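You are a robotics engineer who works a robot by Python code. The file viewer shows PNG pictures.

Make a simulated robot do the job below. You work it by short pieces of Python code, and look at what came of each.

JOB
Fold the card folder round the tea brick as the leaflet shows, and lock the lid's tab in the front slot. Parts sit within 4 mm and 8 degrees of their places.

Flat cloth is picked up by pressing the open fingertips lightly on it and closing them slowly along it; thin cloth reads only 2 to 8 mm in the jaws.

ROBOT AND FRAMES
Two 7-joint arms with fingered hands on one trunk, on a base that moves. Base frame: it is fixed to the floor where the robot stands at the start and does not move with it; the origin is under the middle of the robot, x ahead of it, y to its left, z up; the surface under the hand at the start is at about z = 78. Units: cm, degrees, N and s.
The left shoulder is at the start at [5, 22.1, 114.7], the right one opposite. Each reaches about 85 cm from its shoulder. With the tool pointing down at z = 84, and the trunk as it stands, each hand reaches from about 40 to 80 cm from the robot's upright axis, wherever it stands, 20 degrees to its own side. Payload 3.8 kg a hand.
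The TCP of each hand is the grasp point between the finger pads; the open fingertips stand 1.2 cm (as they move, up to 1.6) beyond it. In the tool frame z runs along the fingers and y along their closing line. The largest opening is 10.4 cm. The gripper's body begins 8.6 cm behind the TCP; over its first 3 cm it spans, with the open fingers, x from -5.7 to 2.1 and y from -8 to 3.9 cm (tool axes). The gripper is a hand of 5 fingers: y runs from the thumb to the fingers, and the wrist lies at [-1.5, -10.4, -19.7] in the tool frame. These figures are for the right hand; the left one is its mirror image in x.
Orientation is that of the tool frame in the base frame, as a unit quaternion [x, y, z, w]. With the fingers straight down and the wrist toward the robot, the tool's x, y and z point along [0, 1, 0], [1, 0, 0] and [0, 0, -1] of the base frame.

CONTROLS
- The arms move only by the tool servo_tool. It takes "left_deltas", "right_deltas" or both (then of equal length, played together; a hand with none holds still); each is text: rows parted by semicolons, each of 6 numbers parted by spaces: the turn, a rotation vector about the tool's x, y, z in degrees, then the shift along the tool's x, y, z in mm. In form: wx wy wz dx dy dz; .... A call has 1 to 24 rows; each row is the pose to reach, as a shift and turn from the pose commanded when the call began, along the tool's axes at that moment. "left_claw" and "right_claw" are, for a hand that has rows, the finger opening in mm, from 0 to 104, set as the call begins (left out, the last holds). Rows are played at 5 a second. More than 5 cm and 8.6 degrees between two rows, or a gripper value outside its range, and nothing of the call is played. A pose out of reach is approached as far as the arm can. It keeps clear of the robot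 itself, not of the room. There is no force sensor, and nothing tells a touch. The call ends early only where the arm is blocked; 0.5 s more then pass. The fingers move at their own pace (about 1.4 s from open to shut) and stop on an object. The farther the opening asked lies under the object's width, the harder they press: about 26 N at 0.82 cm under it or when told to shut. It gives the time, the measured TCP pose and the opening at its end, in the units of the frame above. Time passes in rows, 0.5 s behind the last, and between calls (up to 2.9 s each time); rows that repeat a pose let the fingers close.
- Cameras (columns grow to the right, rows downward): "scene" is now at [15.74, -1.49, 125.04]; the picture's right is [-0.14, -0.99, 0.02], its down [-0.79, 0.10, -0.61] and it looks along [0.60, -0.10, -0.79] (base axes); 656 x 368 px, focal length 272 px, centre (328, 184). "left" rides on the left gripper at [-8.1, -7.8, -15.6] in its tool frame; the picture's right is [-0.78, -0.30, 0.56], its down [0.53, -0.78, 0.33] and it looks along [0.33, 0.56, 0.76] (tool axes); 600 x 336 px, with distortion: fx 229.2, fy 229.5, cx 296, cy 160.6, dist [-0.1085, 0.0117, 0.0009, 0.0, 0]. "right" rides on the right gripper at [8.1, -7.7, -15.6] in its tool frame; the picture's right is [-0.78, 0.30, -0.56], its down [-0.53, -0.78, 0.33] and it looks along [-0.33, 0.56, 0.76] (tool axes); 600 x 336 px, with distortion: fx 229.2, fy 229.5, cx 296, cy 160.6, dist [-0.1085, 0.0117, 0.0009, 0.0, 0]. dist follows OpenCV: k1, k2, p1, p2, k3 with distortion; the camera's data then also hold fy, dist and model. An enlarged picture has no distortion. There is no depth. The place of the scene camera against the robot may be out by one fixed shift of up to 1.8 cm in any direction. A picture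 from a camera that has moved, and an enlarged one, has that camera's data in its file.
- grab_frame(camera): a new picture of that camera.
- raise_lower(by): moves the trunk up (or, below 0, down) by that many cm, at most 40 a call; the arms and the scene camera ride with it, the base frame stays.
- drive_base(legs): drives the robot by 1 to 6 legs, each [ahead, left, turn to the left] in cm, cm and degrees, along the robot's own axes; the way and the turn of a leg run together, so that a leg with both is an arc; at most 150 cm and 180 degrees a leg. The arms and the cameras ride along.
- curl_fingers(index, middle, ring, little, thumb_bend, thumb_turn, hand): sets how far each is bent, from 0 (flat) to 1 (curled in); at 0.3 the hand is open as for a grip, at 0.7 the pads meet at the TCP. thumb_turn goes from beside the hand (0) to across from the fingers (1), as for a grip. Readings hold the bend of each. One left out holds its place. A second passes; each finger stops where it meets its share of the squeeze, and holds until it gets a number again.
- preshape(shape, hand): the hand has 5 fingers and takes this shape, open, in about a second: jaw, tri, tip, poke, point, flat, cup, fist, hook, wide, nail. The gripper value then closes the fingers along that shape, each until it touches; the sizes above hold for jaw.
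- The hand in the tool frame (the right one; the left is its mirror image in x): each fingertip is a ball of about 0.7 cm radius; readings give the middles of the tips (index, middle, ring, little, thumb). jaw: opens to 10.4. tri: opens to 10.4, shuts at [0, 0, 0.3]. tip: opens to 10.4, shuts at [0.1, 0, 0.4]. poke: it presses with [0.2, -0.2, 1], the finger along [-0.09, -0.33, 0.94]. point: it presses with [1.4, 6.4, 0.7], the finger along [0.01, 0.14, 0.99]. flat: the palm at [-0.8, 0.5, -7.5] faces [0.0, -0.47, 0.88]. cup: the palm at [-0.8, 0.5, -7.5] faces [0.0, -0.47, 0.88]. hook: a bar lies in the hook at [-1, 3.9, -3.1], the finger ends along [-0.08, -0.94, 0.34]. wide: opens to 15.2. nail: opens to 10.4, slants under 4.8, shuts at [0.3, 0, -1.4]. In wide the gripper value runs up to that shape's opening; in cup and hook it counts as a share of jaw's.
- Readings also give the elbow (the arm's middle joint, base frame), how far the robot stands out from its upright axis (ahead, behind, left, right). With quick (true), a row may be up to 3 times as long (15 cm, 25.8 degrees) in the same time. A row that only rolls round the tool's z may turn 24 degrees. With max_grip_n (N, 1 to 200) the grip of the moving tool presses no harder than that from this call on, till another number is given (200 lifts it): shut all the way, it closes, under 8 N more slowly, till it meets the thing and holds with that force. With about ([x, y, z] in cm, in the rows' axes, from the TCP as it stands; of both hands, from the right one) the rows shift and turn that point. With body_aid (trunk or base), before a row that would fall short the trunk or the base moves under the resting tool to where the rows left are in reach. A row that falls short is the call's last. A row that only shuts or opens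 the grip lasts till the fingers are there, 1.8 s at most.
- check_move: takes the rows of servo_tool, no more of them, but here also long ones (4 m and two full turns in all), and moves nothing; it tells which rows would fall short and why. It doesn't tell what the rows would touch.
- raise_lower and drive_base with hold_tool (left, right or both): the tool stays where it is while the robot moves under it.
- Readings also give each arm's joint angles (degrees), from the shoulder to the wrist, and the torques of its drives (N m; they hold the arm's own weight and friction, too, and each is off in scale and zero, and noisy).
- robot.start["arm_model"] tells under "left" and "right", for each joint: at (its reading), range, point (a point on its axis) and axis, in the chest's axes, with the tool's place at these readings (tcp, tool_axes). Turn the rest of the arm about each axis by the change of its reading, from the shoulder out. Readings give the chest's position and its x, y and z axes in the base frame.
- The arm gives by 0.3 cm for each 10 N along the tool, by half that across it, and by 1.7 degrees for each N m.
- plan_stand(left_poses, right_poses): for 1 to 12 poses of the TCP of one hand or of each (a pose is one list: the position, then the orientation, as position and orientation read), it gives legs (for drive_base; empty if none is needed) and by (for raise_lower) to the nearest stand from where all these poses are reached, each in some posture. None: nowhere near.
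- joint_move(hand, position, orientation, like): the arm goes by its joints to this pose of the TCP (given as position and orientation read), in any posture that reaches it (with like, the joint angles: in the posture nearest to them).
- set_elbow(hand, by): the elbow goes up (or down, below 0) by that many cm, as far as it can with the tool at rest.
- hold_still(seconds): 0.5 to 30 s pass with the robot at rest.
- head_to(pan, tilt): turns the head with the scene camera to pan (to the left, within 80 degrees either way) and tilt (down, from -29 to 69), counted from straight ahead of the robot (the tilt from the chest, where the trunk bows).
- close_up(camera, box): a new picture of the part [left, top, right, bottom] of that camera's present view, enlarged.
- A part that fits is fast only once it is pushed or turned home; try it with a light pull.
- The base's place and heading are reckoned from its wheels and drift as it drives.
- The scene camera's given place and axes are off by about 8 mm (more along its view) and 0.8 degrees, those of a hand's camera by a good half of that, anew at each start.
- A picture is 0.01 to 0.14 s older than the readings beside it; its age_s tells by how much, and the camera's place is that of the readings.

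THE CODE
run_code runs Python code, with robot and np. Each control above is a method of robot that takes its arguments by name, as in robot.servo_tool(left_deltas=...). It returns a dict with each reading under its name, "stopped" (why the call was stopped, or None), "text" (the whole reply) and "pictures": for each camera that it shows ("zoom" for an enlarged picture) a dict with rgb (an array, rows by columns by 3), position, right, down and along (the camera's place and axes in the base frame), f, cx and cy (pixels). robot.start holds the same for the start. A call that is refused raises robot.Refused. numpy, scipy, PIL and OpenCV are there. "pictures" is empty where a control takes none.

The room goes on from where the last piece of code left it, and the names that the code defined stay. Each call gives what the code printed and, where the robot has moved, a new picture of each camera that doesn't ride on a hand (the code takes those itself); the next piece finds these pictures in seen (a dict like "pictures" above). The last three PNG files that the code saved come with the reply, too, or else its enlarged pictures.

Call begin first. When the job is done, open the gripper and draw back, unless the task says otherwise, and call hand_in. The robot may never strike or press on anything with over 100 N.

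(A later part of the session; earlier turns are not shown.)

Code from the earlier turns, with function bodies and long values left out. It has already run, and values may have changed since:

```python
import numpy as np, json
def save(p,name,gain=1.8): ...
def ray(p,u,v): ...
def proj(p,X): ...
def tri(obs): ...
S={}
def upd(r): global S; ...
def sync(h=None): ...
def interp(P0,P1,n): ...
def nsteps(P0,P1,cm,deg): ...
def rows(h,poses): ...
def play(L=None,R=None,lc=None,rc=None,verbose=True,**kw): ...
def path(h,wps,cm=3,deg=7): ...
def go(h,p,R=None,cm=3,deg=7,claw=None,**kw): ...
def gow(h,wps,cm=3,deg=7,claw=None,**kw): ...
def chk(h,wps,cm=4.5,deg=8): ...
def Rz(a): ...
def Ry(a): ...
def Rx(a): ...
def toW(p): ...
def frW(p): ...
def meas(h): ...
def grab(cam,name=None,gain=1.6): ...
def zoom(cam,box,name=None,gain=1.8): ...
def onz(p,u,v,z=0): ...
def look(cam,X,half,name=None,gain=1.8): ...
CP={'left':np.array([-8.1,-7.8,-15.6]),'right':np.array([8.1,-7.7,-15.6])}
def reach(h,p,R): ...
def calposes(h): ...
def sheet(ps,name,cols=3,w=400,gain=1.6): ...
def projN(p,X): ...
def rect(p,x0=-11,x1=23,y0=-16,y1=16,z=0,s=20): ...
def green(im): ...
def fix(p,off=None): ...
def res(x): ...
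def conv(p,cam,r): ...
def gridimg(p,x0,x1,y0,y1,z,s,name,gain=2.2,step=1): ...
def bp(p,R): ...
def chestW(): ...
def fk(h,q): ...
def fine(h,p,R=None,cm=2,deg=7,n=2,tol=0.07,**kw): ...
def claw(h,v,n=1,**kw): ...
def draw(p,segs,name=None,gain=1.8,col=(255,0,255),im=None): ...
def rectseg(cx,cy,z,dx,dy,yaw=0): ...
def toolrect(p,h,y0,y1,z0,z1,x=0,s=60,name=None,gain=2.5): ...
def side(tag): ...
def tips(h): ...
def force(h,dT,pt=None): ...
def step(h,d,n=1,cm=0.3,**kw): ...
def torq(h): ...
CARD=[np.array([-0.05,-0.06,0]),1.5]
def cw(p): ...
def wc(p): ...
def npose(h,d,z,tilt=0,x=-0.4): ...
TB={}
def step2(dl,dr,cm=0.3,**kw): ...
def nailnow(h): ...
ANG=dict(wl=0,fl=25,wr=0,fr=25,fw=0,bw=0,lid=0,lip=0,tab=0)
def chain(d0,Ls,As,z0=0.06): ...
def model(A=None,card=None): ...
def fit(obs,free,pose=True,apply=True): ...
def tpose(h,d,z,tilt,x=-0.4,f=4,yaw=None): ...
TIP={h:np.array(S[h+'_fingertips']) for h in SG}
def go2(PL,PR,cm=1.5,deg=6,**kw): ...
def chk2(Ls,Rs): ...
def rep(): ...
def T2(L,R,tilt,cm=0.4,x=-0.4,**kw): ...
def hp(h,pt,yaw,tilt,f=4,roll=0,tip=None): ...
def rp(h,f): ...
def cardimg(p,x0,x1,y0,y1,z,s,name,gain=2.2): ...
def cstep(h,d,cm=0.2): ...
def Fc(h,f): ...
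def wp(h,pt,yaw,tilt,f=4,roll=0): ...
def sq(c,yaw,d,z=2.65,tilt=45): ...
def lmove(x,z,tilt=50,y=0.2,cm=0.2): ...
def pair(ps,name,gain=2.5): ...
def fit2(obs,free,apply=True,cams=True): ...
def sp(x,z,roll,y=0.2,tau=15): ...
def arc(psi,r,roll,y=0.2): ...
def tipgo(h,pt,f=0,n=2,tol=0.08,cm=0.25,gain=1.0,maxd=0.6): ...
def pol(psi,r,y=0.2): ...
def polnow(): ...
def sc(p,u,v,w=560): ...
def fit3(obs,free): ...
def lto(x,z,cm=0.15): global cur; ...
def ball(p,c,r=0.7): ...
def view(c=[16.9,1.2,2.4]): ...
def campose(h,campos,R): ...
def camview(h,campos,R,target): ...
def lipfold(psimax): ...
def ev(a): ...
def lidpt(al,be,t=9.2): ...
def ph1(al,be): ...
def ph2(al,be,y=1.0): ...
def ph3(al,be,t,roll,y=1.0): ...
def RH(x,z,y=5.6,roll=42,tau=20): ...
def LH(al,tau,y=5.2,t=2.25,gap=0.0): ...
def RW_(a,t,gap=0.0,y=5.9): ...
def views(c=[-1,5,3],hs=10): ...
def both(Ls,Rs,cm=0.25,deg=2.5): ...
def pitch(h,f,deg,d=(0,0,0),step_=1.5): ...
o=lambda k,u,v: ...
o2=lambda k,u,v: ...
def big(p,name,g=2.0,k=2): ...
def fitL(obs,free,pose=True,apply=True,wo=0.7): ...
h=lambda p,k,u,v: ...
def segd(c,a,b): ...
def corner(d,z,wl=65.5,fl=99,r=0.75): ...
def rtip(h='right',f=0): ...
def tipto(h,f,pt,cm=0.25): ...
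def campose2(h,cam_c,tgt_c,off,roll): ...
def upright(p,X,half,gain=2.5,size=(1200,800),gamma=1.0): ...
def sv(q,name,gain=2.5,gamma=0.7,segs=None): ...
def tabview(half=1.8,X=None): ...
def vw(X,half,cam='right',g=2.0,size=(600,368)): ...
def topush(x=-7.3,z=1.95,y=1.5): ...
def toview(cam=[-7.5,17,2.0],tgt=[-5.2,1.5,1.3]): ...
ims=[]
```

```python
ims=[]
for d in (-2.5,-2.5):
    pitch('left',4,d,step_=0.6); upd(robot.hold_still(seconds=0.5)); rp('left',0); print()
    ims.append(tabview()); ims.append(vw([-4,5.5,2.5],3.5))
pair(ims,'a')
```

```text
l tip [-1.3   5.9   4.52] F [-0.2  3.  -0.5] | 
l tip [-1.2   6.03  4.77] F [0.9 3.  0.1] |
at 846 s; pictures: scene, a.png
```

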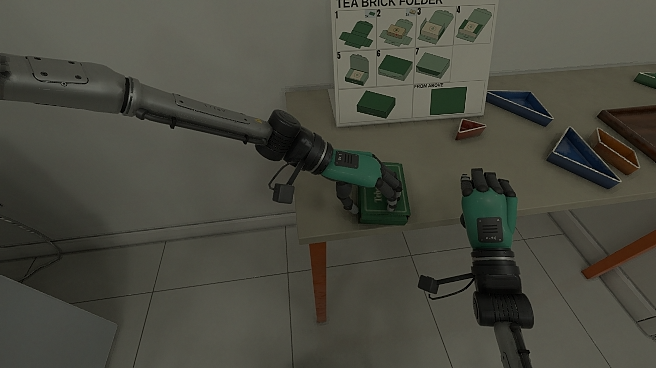

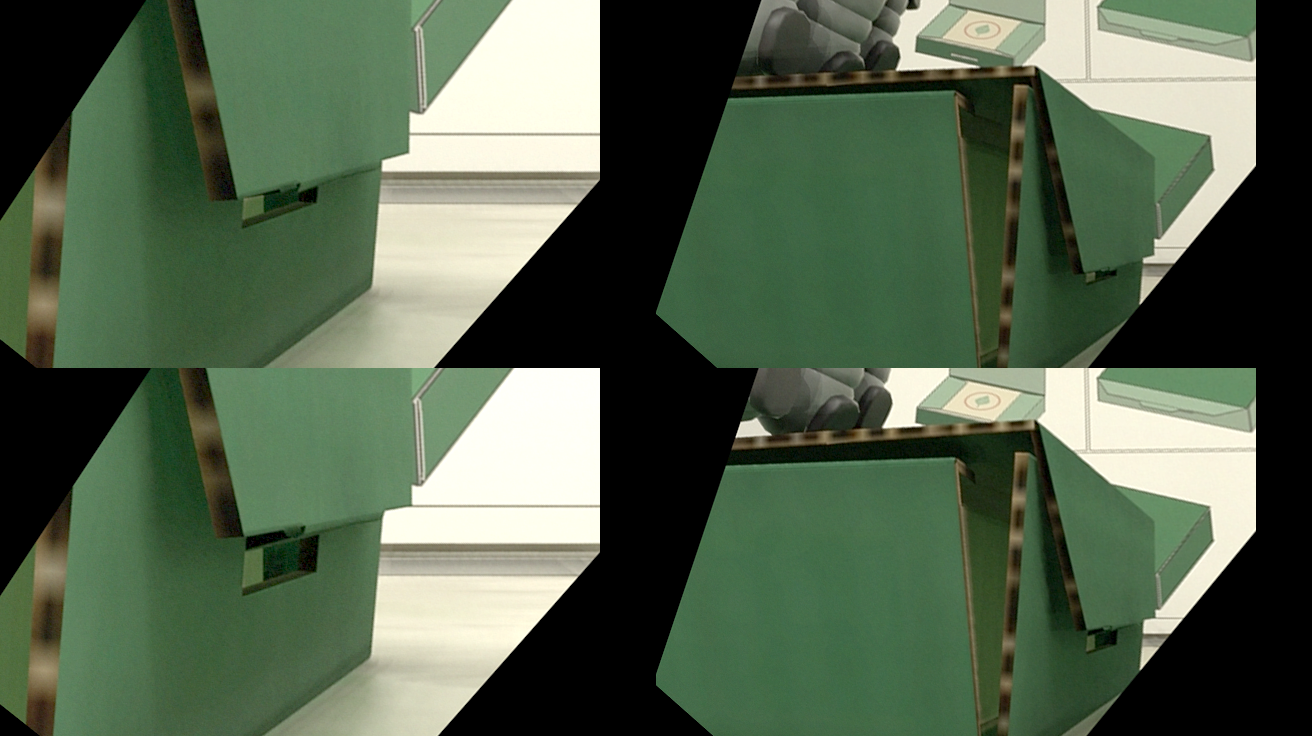

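```python
ims=[]
for d in (-1.5,-2.5):
    pitch('left',4,d,step_=0.5); upd(robot.hold_still(seconds=1.0)); rp('left',0); print()
    ims.append(tabview()); ims.append(vw([-3,5.5,3],4))
pair(ims,'a')
```

```text
l tip [-1.15  6.02  4.93] F [-0.6  2.9 -0.9] | 
l tip [-0.94  6.03  5.21] F [-0.5  2.6 -0.8] |
at 850 s; pictures: scene, a.png
```

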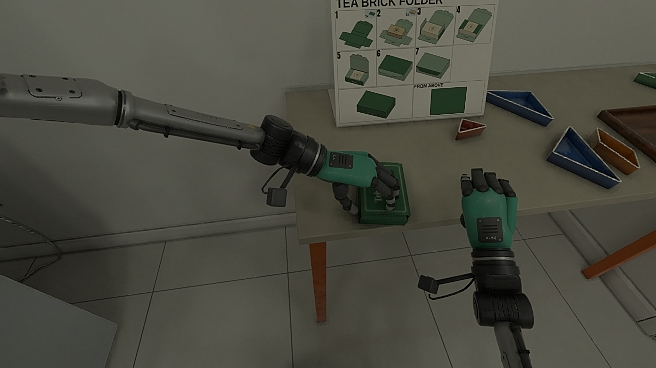

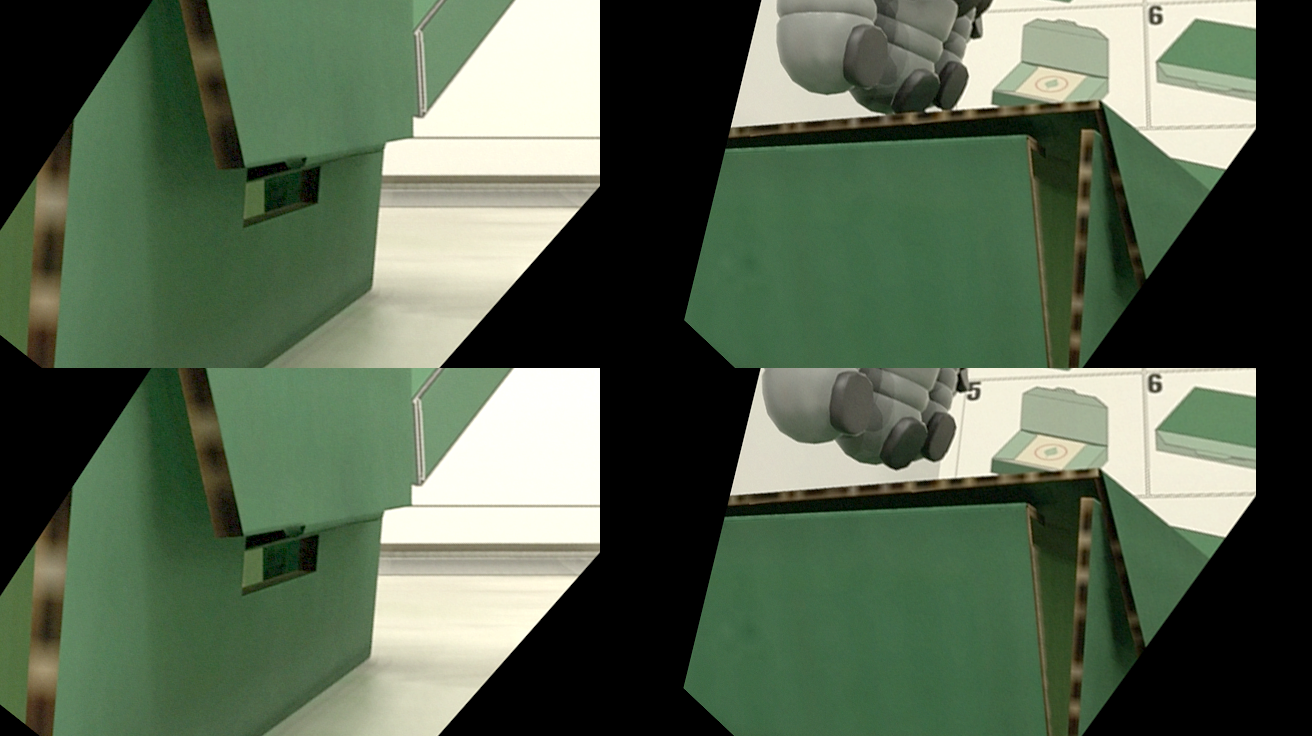

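```python
cstep('left',[0.8,0,0.2],0.15); rp('left',4); ims=[tabview()]
cstep('left',[1.5,0,2],0.5); cstep('left',[6,0,5],1.5); sync('left'); rp('left',4)
ims.append(tabview()); pair(ims,'c')
s1=look('scene',cw([-0.4,0,2.5]),11); big(s1,'a')
s2=look('scene',cw([-0.4,6,2.5]),6.5); big(s2,'b')
```

```text
l tip [6.09 5.34 2.4 ] F [ 0.   2.9 -1.3] | l tip [13.84  5.16  9.34] F [ 0.2  3.6 -1.2] |
at 855 s; pictures: scene, c.png, a.png, b.png
```

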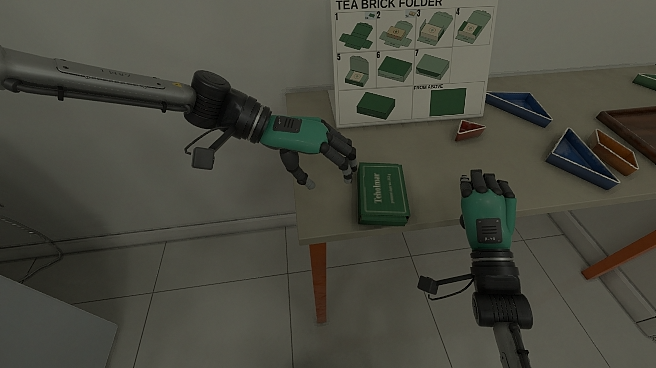

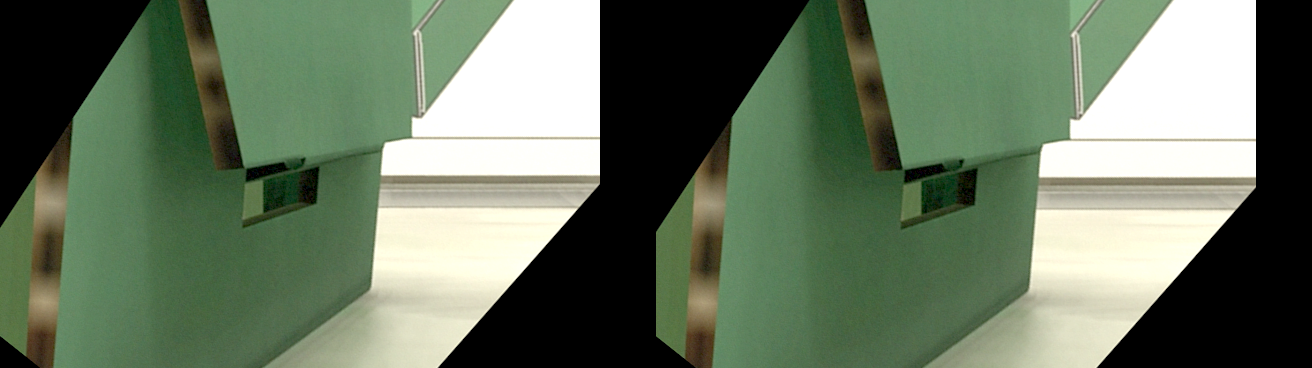

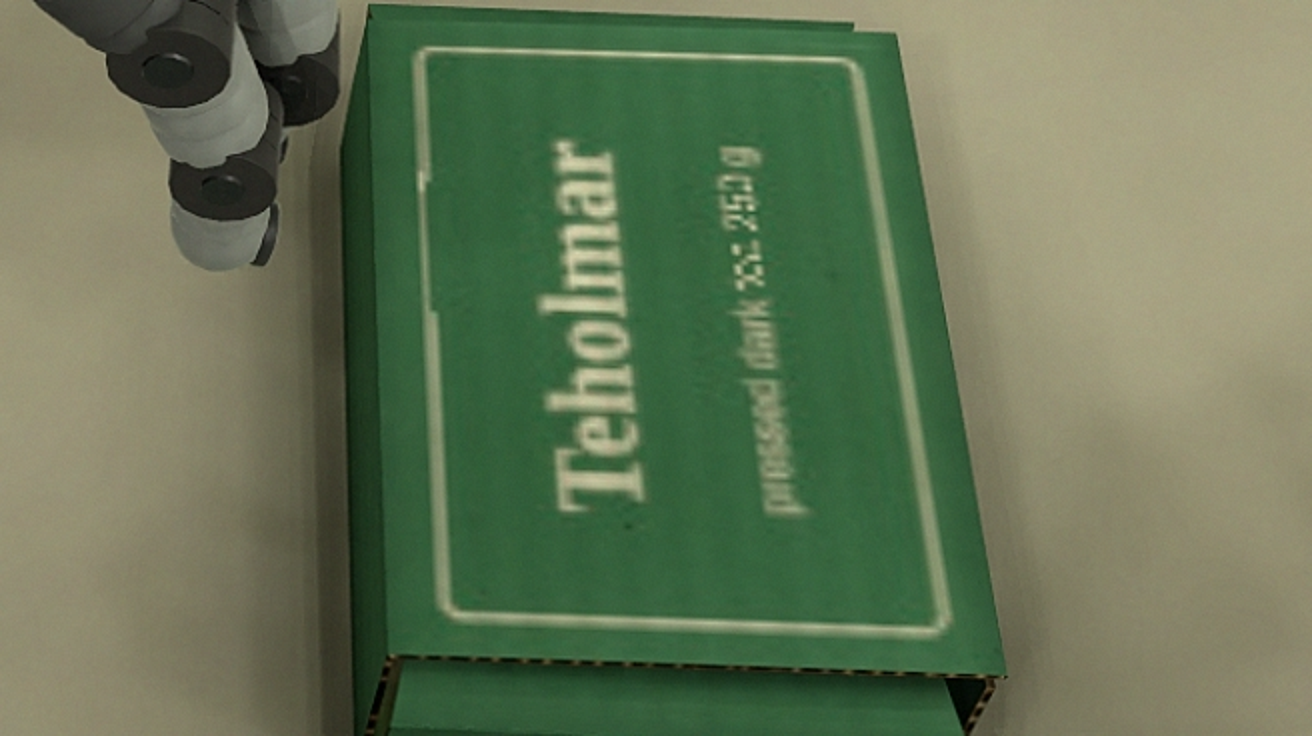

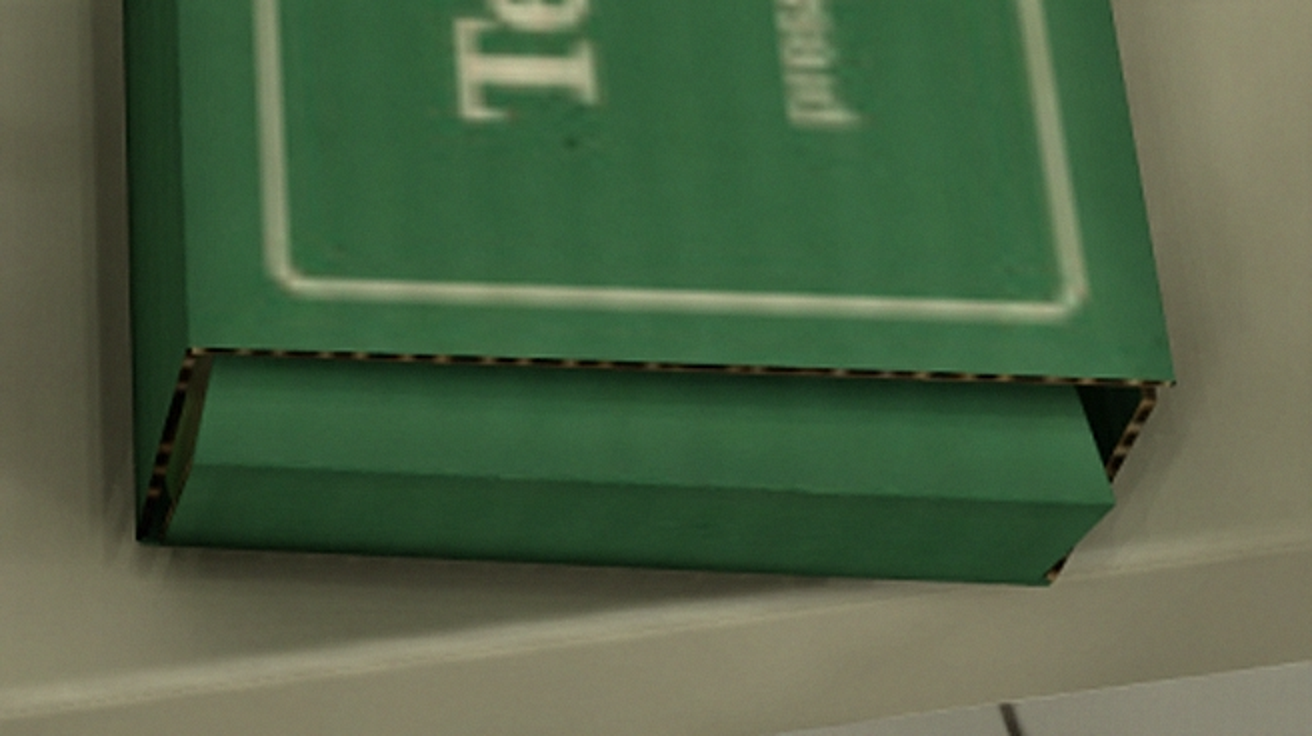

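```python
obs=[h(s1,'rb1',371,4),h(s1,'rf1',854,22),h(s1,'Br1',373,17),h(s1,'Br2',896,33),h(s1,'Br0',340,150),h(s1,'Bl1',388,657),h(s1,'Bl2',1005,676),
 h(s2,'Bl0',137,540),h(s2,'Bl1',189,350),h(s2,'Bl2',1174,383),h(s2,'lb1',193,463),h(s2,'lb0',163,545),h(s2,'lf1',1114,504),h(s2,'lf0',1048,585),h(s2,('fl0','fwl'),1150,395),h(s2,('fl0','fwl'),1053,575)]
fitL(obs,['wl','wr','fw','bw','lid'])
print(TIP); print(S['left_joint angles'],S['right_joint angles'])
```

```text
card [array([-0.34, -1.1 ,  0.  ]), np.float64(87.25182906884568)] {'wl': 72.0, 'wr': 77.5, 'fw': 86.8, 'bw': 92.4, 'lid': 86.2} off [-0.02 -0.04  0.01 -0.03] 
res [-0.04 -0.02 -0.01  0.02 -0.03  0.04 -0.02  0.    0.1   0.    0.03 -0.02 -0.03 -0.01  0.1   0.03  0.06  0.   -0.01 -0.01  0.02 -0.02 -0.01 -0.02
  0.01  0.02 -0.18  0.01 -0.    0.02]
{'left': array([[-0.59,  3.43,  0.44],
       [ 1.11,  3.35,  0.43],
       [ 2.71,  3.55,  0.09],
       [ 4.25,  3.74, -1.2 ],
       [-0.01, -3.52,  0.33]]), 'right': array([[ 0.31, -0.04,  0.31],
       [-1.  , -0.42, -4.79],
       [-2.43, -0.66, -5.56],
       [-3.72, -0.78, -6.04],
       [ 0.64, -0.25, -4.13]])}
[113.0, 33.3, -130.7, 92.0, 6.6, 39.0, 73.2] [-15.5, -1.3, 8.7, 109.2, -13.9, 27.6, -3.0]
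at 855 s; pictures: none, as the robot has not moved
```

```python
NW=lambda d,z=2.6,x=-0.4: hp('right',[x,d,z],0,25,f=0,roll=-15)
FW=lambda d,z=2.6,x=-0.4: hp('left',[x,-d,z],180,10,f=0,roll=-12)
for hh,Pz in (('right',NW(7.4)),('left',FW(7.4))):
    print(hh,np.round([wc(Pz[0]+Pz[1].apply(t)) for t in TIP[hh]],1).tolist(),'cam',np.round(wc(Pz[0]+Pz[1].apply(CP[hh])),1),'wrist',np.round(wc(Pz[0]+Pz[1].apply([-1.5*(1 if hh=='right' else -1),-10.4,-19.7])),1))
print(chk('left',[FW(9.5,10),FW(9.5),FW(7.4)])['text'][:300])
print(chk('right',[RH(-13,9,5,38,20),NW(10,10),NW(10),NW(7.4)])['text'][:400])
print(plan:=robot.plan_stand.__doc__)
```

```text
right [[-0.4, 7.4, 2.6], [-3.0, 7.5, 7.2], [-3.7, 6.3, 8.1], [-4.1, 5.2, 8.8], [-2.4, 8.9, 6.3]] cam [-13.   19.   11.5] wrist [-18.2  10.8  16.2]
left [[-0.4, -7.4, 2.6], [-0.4, -9.1, 2.2], [-0.6, -10.7, 2.3], [-0.6, -12.5, 3.2], [6.4, -8.0, 1.4]] cam [13.7 -3.4 17.6] wrist [ 16.6 -13.6  19.2]
left hand would fall short: row 1, 2, 3 (row 1: the arm is stretched; short by 3.6 cm and 4.0 degrees; the last pose is in reach with the trunk moved by -15.0 cm; with body_aid the robot looks for a place from which the rows are in reach)
left fingertips at the last pose, as now bent (base frame): [
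every row is in reach
right fingertips at the last pose, as now bent (base frame): [[45.1, 11.7, 80.6], [44.3, 9.3, 85.1], [45.4, 8.2, 86.0], [46.2, 7.5, 86.8], [43.2, 10.1, 84.2]]
None
at 855 s; pictures: scene
```

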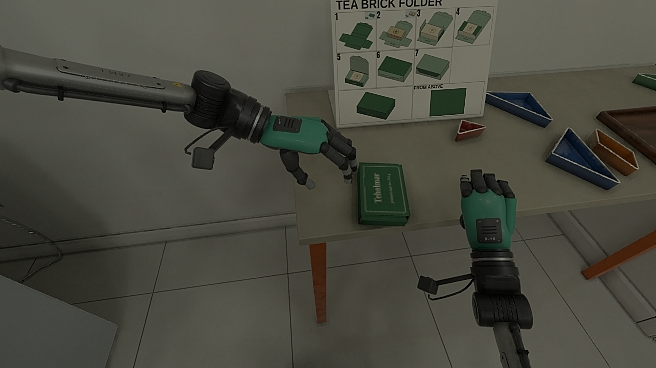

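```python
TP=TIP['right']*[-1,1,1]
for yaw,tilt,roll in ((250,5,0),(240,5,-5),(225,10,-8),(260,5,0),(225,20,-12)):
    F_=lambda d,z=2.6: hp('left',[-0.4,-d,z],yaw,tilt,roll=roll,tip=TP[0])
    Pz=F_(7.4); print(yaw,tilt,roll,'dir',np.round(Rz(-CARD[1]).apply(Pz[1].apply([0.09,-0.33,0.94])),2),'wrist',np.round(wc(Pz[0]+Pz[1].apply([1.5,-10.4,-19.7])),1),'cam',np.round(wc(Pz[0]+Pz[1].apply(CP['left'])),1),chk('left',[F_(9.5,9),F_(9.5),F_(7.4)])['text'][:130].replace('\n',' '))
```

```text
250 5 0 dir [ 0.17  0.2  -0.97] wrist [ 5.4  3.3 21.6] cam [-4.6  3.8 17.8] every row is in reach left fingertips at the last pose, as now bent (base frame): [[62.0, 5.3, 80.9], [63.0, 6.6, 80.9], [63.9, 7.
240 5 -5 dir [ 0.13  0.21 -0.97] wrist [ 8.7  1.3 21.4] cam [-1.3  3.7 18.4] left hand would fall short: row 1, 2, 3 (row 1: joint 3 at its end (1 is at the shoulder); short by 3.1 cm and 11.0 degrees; anoth
225 10 -8 dir [ 0.08  0.14 -0.99] wrist [12.5 -1.  20.1] cam [ 3.2  4.  17.8] every row is in reach left fingertips at the last pose, as now bent (base frame): [[60.7, 4.4, 81.3], [62.3, 5.1, 81.0], [63.7, 5.
260 5 0 dir [ 0.13  0.23 -0.97] wrist [ 3.5  4.2 21.6] cam [-6.5  2.9 17.8] every row is in reach left fingertips at the last pose, as now bent (base frame): [[62.3, 5.8, 80.9], [63.1, 7.3, 80.9], [63.8, 8.
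225 20 -12 dir [-0.08  0.07 -0.99] wrist [15.3 -0.1 17.1] cam [ 5.9  5.  16.1] every row is in reach left fingertips at the last pose, as now bent (base frame): [[60.7, 4.6, 81.9], [62.2, 5.2, 81.6], [63.6, 6.
at 855 s; pictures: scene
```

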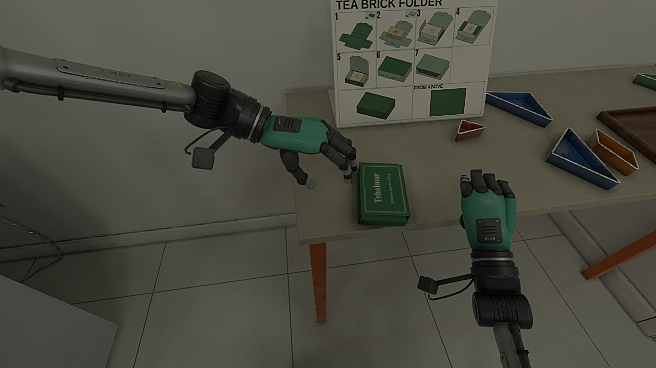

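```python
upd(robot.preshape(shape='poke',hand='left')); upd(robot.hold_still(seconds=2.0)); sync('left')
TIP['left']=np.array(S['left_fingertips']); print(TIP['left'])
FW=lambda d,z=2.6,x=-0.4: hp('left',[x,-d,z],225,8,f=0,roll=-8)
go('left',*FW(6,11,4),cm=2.5,deg=6); go('left',*FW(9.3,8),cm=2); 
go('right',*RH(-13,10,5,38,20),cm=2.5,deg=7,verbose=False); go('right',*NW(10,8),cm=2.5,deg=6)
fine('left',*FW(9.0),cm=1); fine('right',*NW(9.3),cm=1)
TB['left']=torq('left'); TB['right']=torq('right'); rp('left',0); rp('right',0)
pair([look('scene',cw([-0.4,0,3]),17),look('left',cw([-0.4,-7,3]),7),look('right',cw([-0.4,7.5,2.5]),7)],'a',2.0)
```

```text
[[-0.23  0.07  0.3 ]
 [ 0.9  -0.31 -4.78]
 [ 2.46 -0.77 -5.54]
 [ 3.7  -0.78 -6.17]
 [-0.58 -0.31 -4.16]]
left at [ 5.95  2.83 11.41] err [-0.03 -0.04  0.16] rot 0.4 open 0.01
left at [ 9.03 -1.85  8.37] err [-0.03 -0.16  0.12] rot 0.2 open 0.01
right at [-10.12  -1.26   8.3 ] err [ 0.02 -0.11 -0.06] rot 0.2 open 0.0
left at [ 8.63 -1.74  2.72] err [-0.13 -0.07 -0.13] rot 0.3 open 0.01
right at [-9.6  -1.12  3.09] err [-0.17  0.07  0.13] rot 0.5 open 0.0
l tip [-0.47 -8.92  2.49] F [0. 0. 0.] | r tip [-0.34  9.47  2.74] F [0. 0. 0.] |
at 873 s; pictures: scene, a.png
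```

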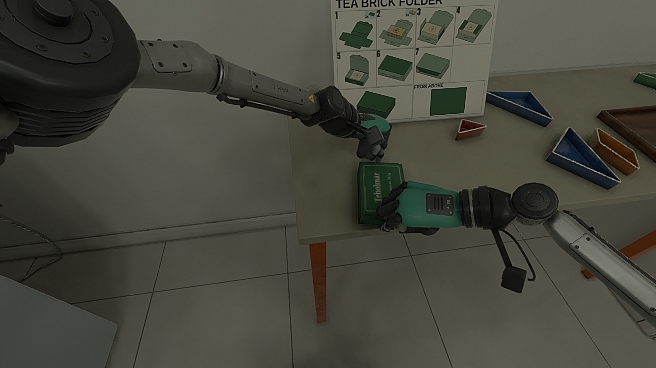

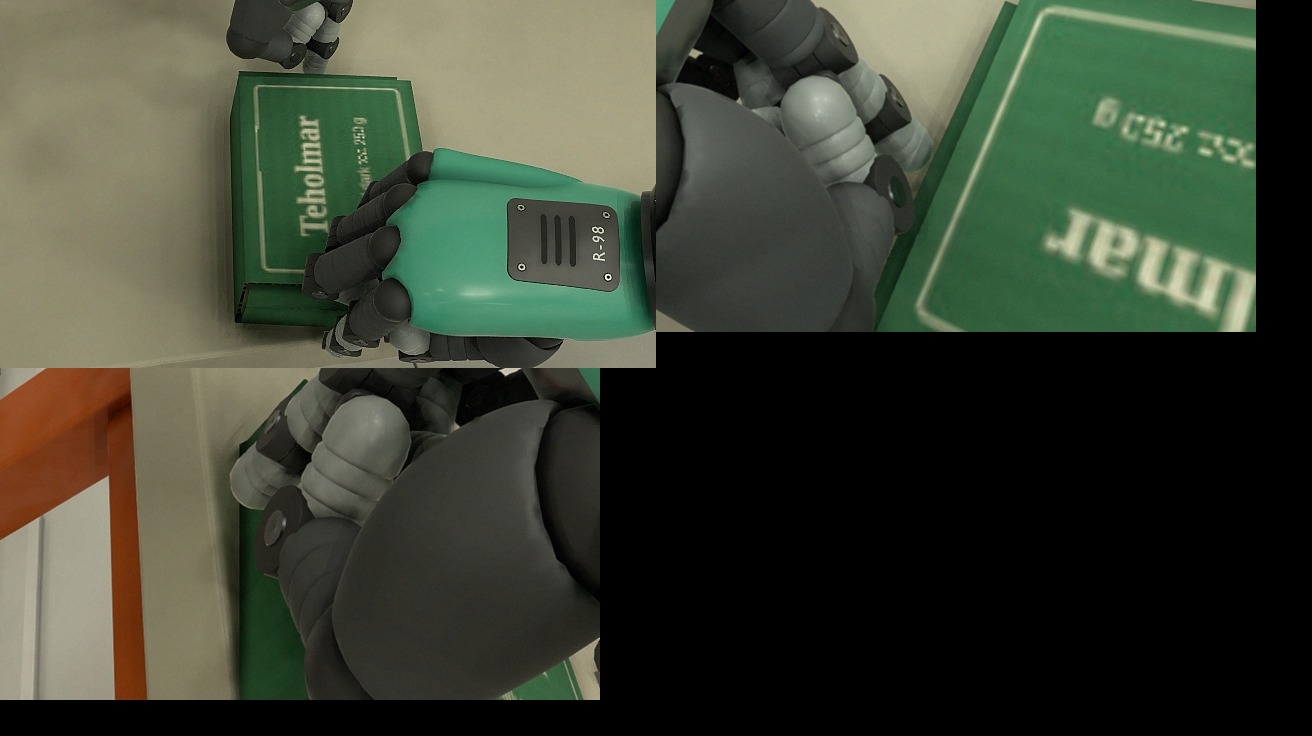

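```python
ims=[]
for dl,dr in ((8.2,8.45),(7.85,8.0),(7.6,7.65),(7.4,7.42)):
    go2(FW(dl),NW(dr),cm=0.12,verbose=False); rp('left',0); rp('right',0); print()
    if abs(Fc('left',0)[1])>5 or abs(Fc('right',0)[1])>5: break
pair([look('scene',cw([-0.4,0,3]),14),look('left',cw([-2,-6.5,3]),5),look('scene',cw([3,6.8,2]),4),look('scene',cw([-0.4,-6.8,3]),6)],'a',2.0)
```

```text
l tip [-0.35 -8.19  2.52] F [1.4 0.3 0.5] | r tip [-0.52  8.2   2.66] F [-1.3  0.9  0.8] | 
l tip [-0.52 -7.87  2.59] F [1.1 0.6 1.2] | r tip [-0.5   8.06  2.42] F [-1.2  1.1  0.7] | 
l tip [-0.42 -7.59  2.59] F [ 1.3 -0.7  0.9] | r tip [-0.46  7.42  2.69] F [-0.8  1.9  0.3] | 
l tip [-0.6  -7.61  2.6 ] F [ 1.2 -3.3  0.4] | r tip [-0.04  7.42  2.75] F [-1.   3.8 -0.7] |
at 879 s; pictures: scene, a.png
```

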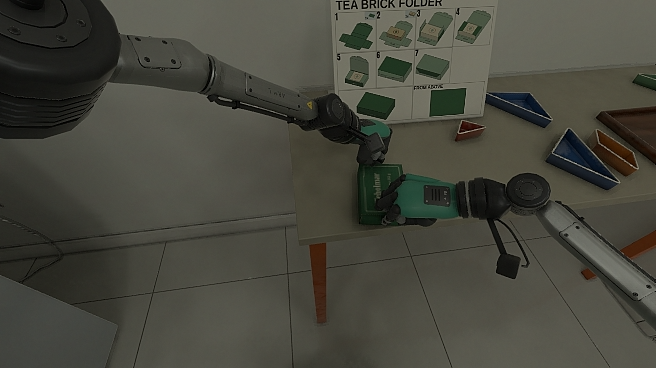

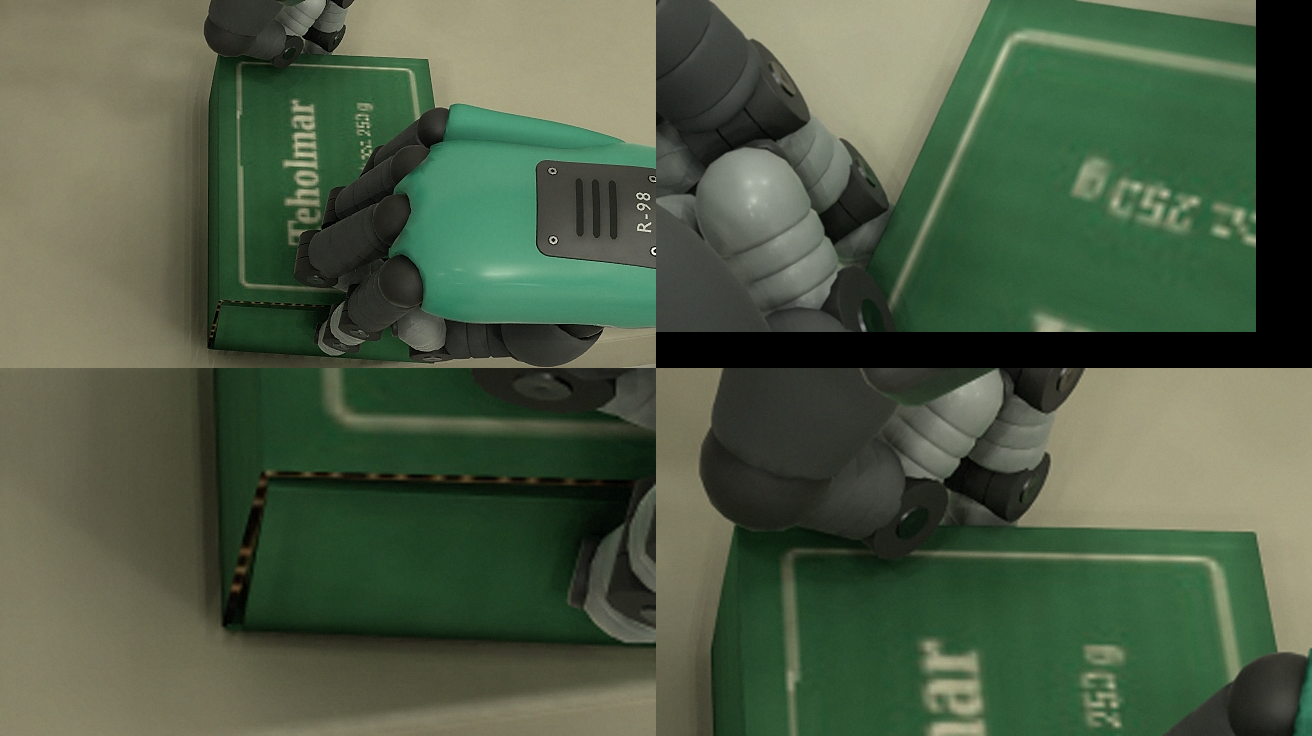

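```python
go2(FW(8.0),NW(8.0),cm=0.15,verbose=False); go2(FW(9.3),NW(9.5),cm=0.5,verbose=False)
go2(FW(9.3,9),NW(10,8),cm=1.5,verbose=False)
l1=look('left',cw([-0.4,-4,3]),8)
go('left',*FW(6,13,10),cm=2.5,verbose=False); go('right',*RH(-13,10,5,38,20),cm=2.5,deg=7,verbose=False)
P,R=campose2('right',np.array([-7.5,17,2.0]),[-5.2,1.5,1.3],38,35); go('right',P+[0,0,1.5],R,cm=2,deg=7,verbose=False); go('right',P,R)
s1=look('scene',cw([-0.4,0,2.5]),13); big(s1,'a'); s2=look('scene',cw([-0.4,6,2.5]),6.5); big(s2,'b')
pair([tabview(),vw([-5,5.5,2],3.5),l1],'c',2.0)
```

```text
right at [ -1.45 -16.07   8.4 ] err [0.14 0.08 0.12] rot 0.2 open 0.0
at 891 s; pictures: scene, a.png, b.png, c.png
```

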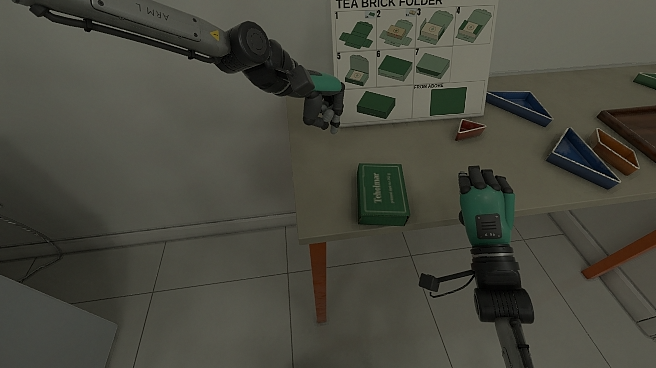

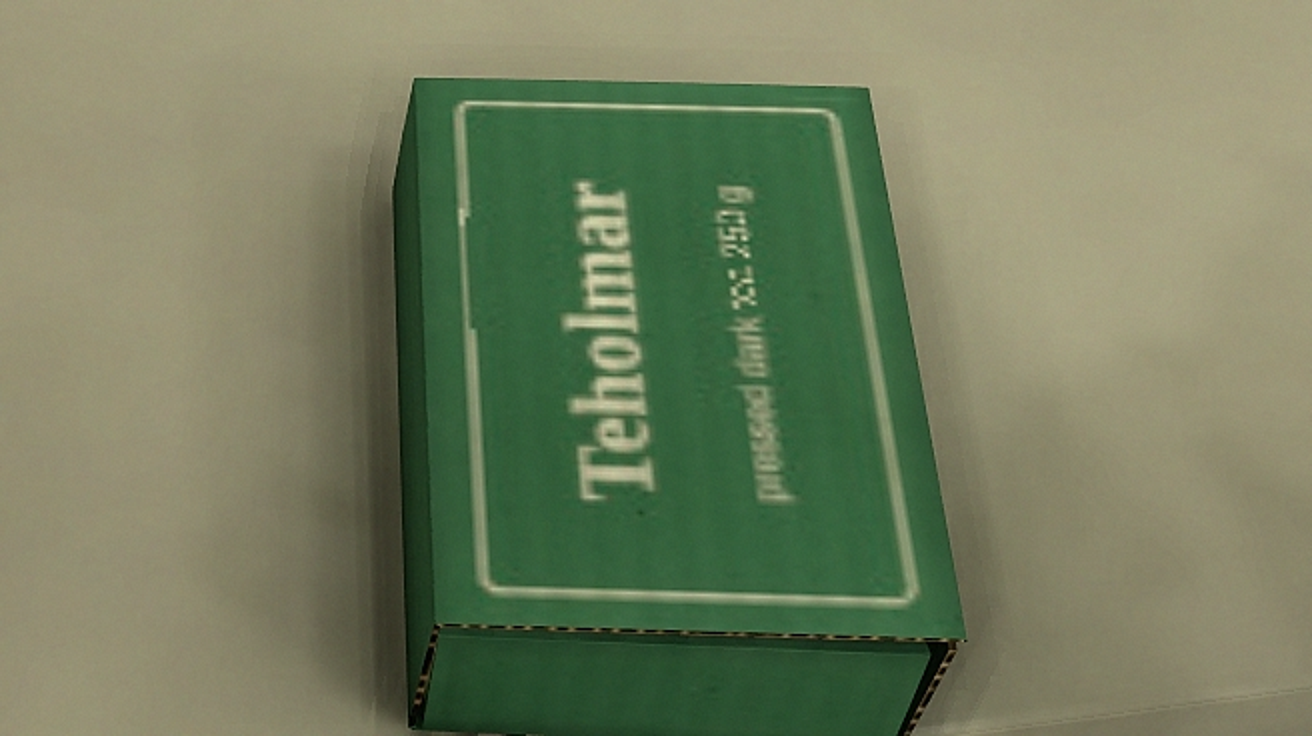

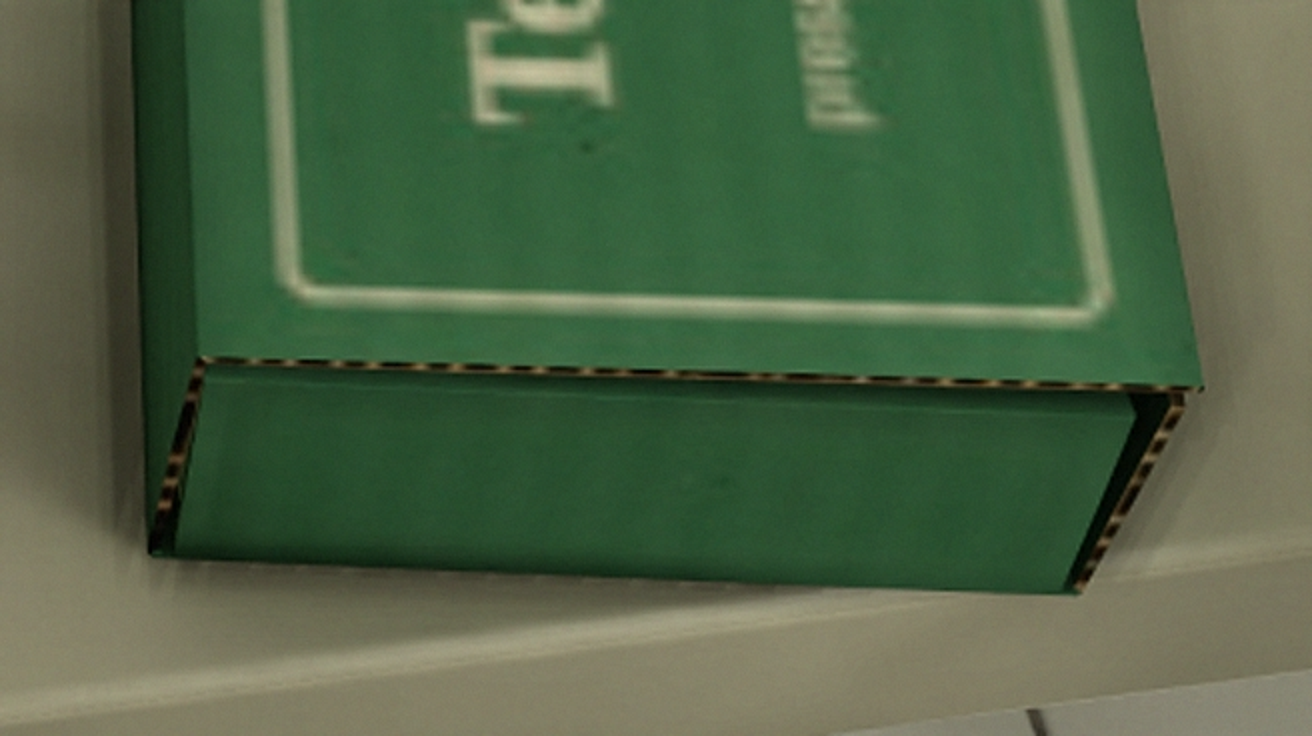

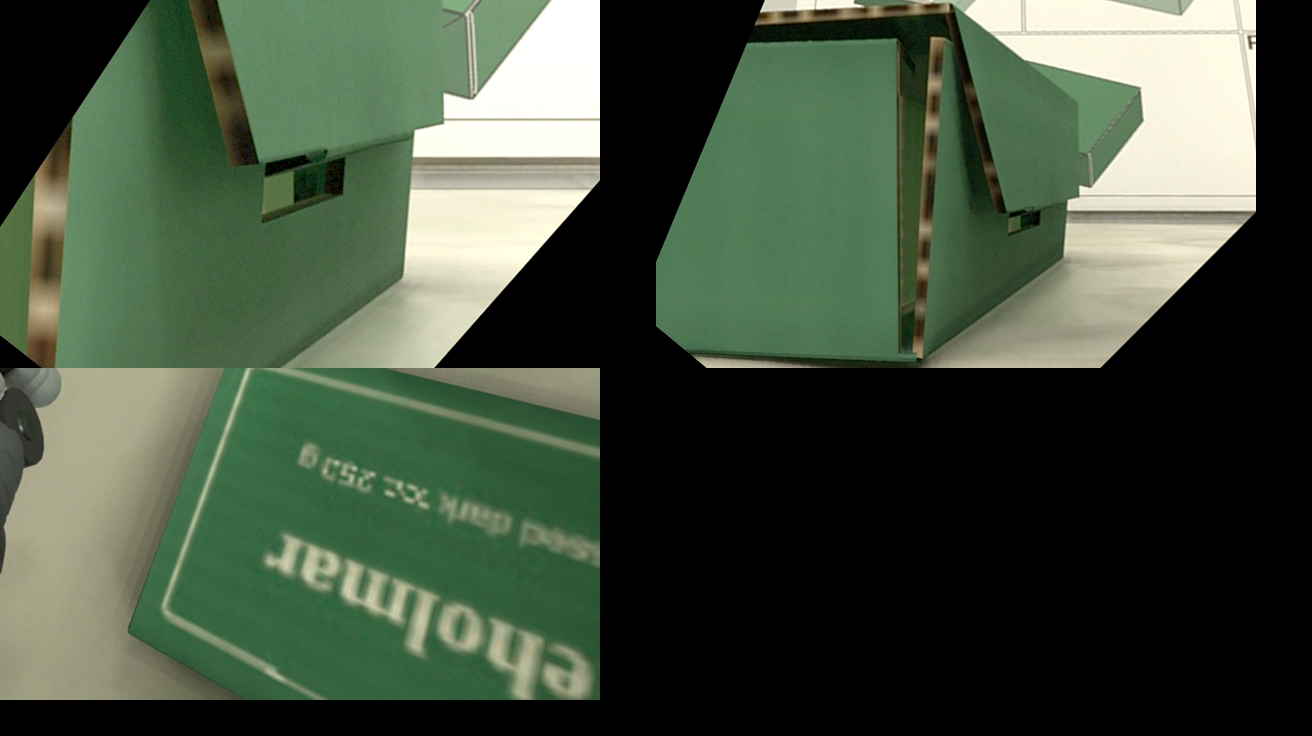

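```python
X=cw([-5.05,1.7,1.55]); r3=look('right',X,2.0); q=upright(r3,X,0.7); sv(q,'a',4,0.5)
X=cw([-5.0,5.5,1.9]); r4=look('right',X,5.0); q4=upright(r4,X,3.2); sv(q4,'b',2.2,0.7); print(wc(r3['position']))
```

```text
[-7.56 16.89  2.12]
at 891 s; pictures: a.png, b.png
```

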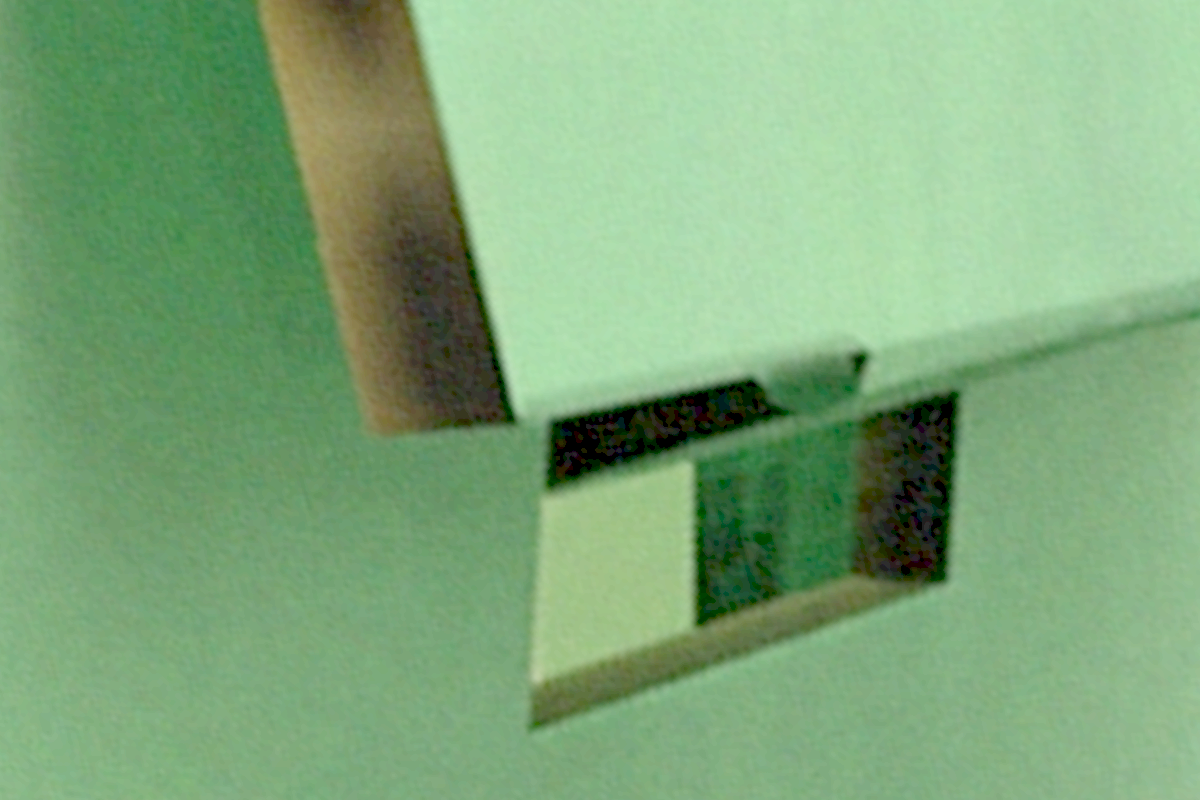

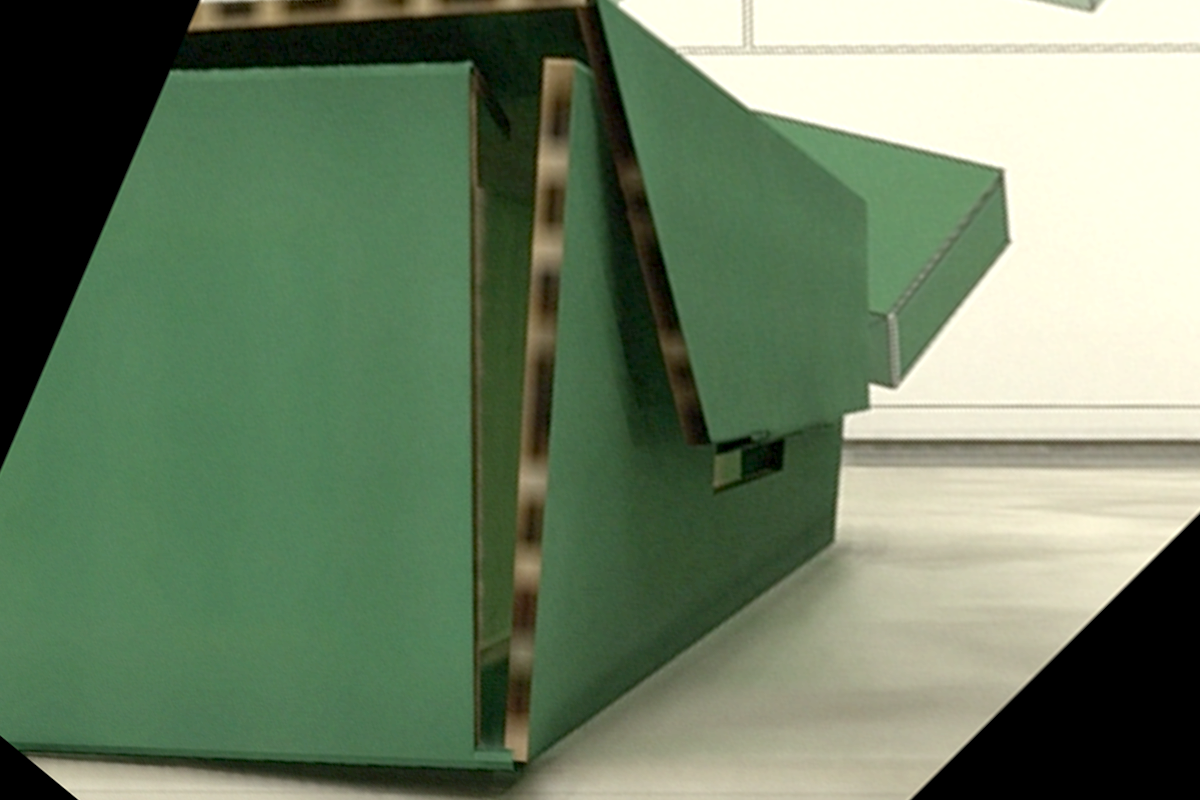

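```python
obs=[h(s1,'Br1',415,79),h(s1,'Br2',869,88),h(s1,'Br0',393,190),h(s1,'Bl1',437,625),h(s1,'Bl2',965,640),
 h(s2,'Bl0',151,552),h(s2,'Bl1',200,360),h(s2,'Bl2',1201,388),h(s2,'lb1',205,377),h(s2,'lb0',175,556),h(s2,'lf1',1134,417),h(s2,'lf0',1063,592),h(s2,('fl0','fwl'),1178,400),h(s2,'fl0',1078,590)]
ANG['wl']=89; ANG['wr']=89; ANG['fl']=88; ANG['fr']=88; ANG['lip']=88.5; ANG['tab']=77
fitL(obs,['wl','fw','bw','lid'])
upd(robot.preshape(shape='jaw',hand='left')); upd(robot.hold_still(seconds=1.5)); sync('left'); claw('left',55,n=6); upd(robot.hold_still(seconds=1.5))
TIP['left']=np.array(S['left_fingertips']); print(TIP['left'])
LP=lambda x,z,t,y=4.5: hp('left',[x,y,z],180,t)
print(chk('left',[LP(11,9,28),LP(6,3.5,26),LP(5.05,2.3,17)])['text'][:300])
```

```text
card [array([-0.42, -0.99,  0.  ]), np.float64(87.69511876714866)] {'wl': 88.8, 'fw': 86.7, 'bw': 92.2, 'lid': 86.4} off [-0.02 -0.02  0.01 -0.04] 
res [ 0.04 -0.01 -0.07  0.01  0.06  0.02  0.02  0.01 -0.03 -0.01  0.06  0.03  0.06 -0.01 -0.01 -0.03  0.01  0.01 -0.02 -0.01 -0.01 -0.01 -0.07  0.01
 -0.   -0.03  0.03]
left at [ 6.36  8.81 13.2 ] err [0. 0. 0.] rot 0.0 open 5.43
[[-0.58  3.39  0.43]
 [ 1.07  3.49  0.32]
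 [ 2.7   3.48  0.03]
 [ 4.3   3.79 -1.14]
 [ 0.13 -3.46  0.26]]
every row is in reach
left fingertips at the last pose, as now bent (base frame): [[46.7, 10.2, 82.2], [48.3, 9.6, 82.2], [49.9, 9.3, 82.6], [51.5, 9.0, 83.8], [49.2, 16.4, 80.3]]
at 897 s; pictures: scene
```

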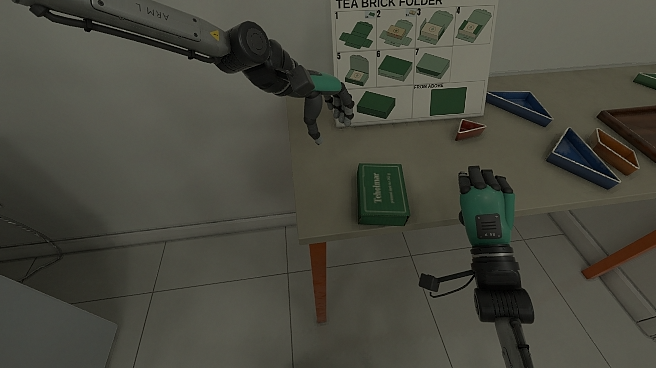

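```python
go('left',*LP(11,9,28),cm=2.5,deg=6); go('left',*LP(6.2,3.3,27),cm=1.2); fine('left',*LP(5.1,2.3,25),cm=0.4)
TB['left']=torq('left'); rp('left',4); rp('left',0); print()
ims=[tabview()]
for i in range(6):
    pitch('left',4,1.5,step_=0.75); rp('left',0); print()
    if Fc('left',0)[2]>2.5: break
ims.append(tabview()); ims.append(vw([-4,6,3],3.5)); ims.append(look('scene',cw([0,4,3]),8)); pair(ims,'a',2.0)
```

```text
left at [-4.89  7.36 11.09] err [-0.17  0.11  0.24] rot 0.3 open 5.43
left at [-5.03  2.43  4.96] err [-0.11  0.01 -0.14] rot 0.3 open 5.43
left at [-4.93  1.31  4.06] err [0.03 0.05 0.06] rot 0.3 open 5.43
l tip [5.16 4.49 2.37] F [0. 0. 0.] | l tip [-1.14  5.17  5.09] F [0. 0. 0.] | 
l tip [-1.19  5.32  4.94] F [-1.4  0.1 -0.5] | 
l tip [-1.34  5.28  4.8 ] F [-1.5  0.6  0.3] | 
l tip [-1.12  5.32  4.58] F [-0.6  0.8  0.4] | 
l tip [-1.42  5.39  4.33] F [-1.6  1.1 -0.3] | 
l tip [-1.46  5.34  4.2 ] F [-0.6  1.5  1.9] | 
l tip [-1.6   5.21  4.16] F [-1.6  1.4  2.8] |
at 907 s; pictures: scene, a.png
```

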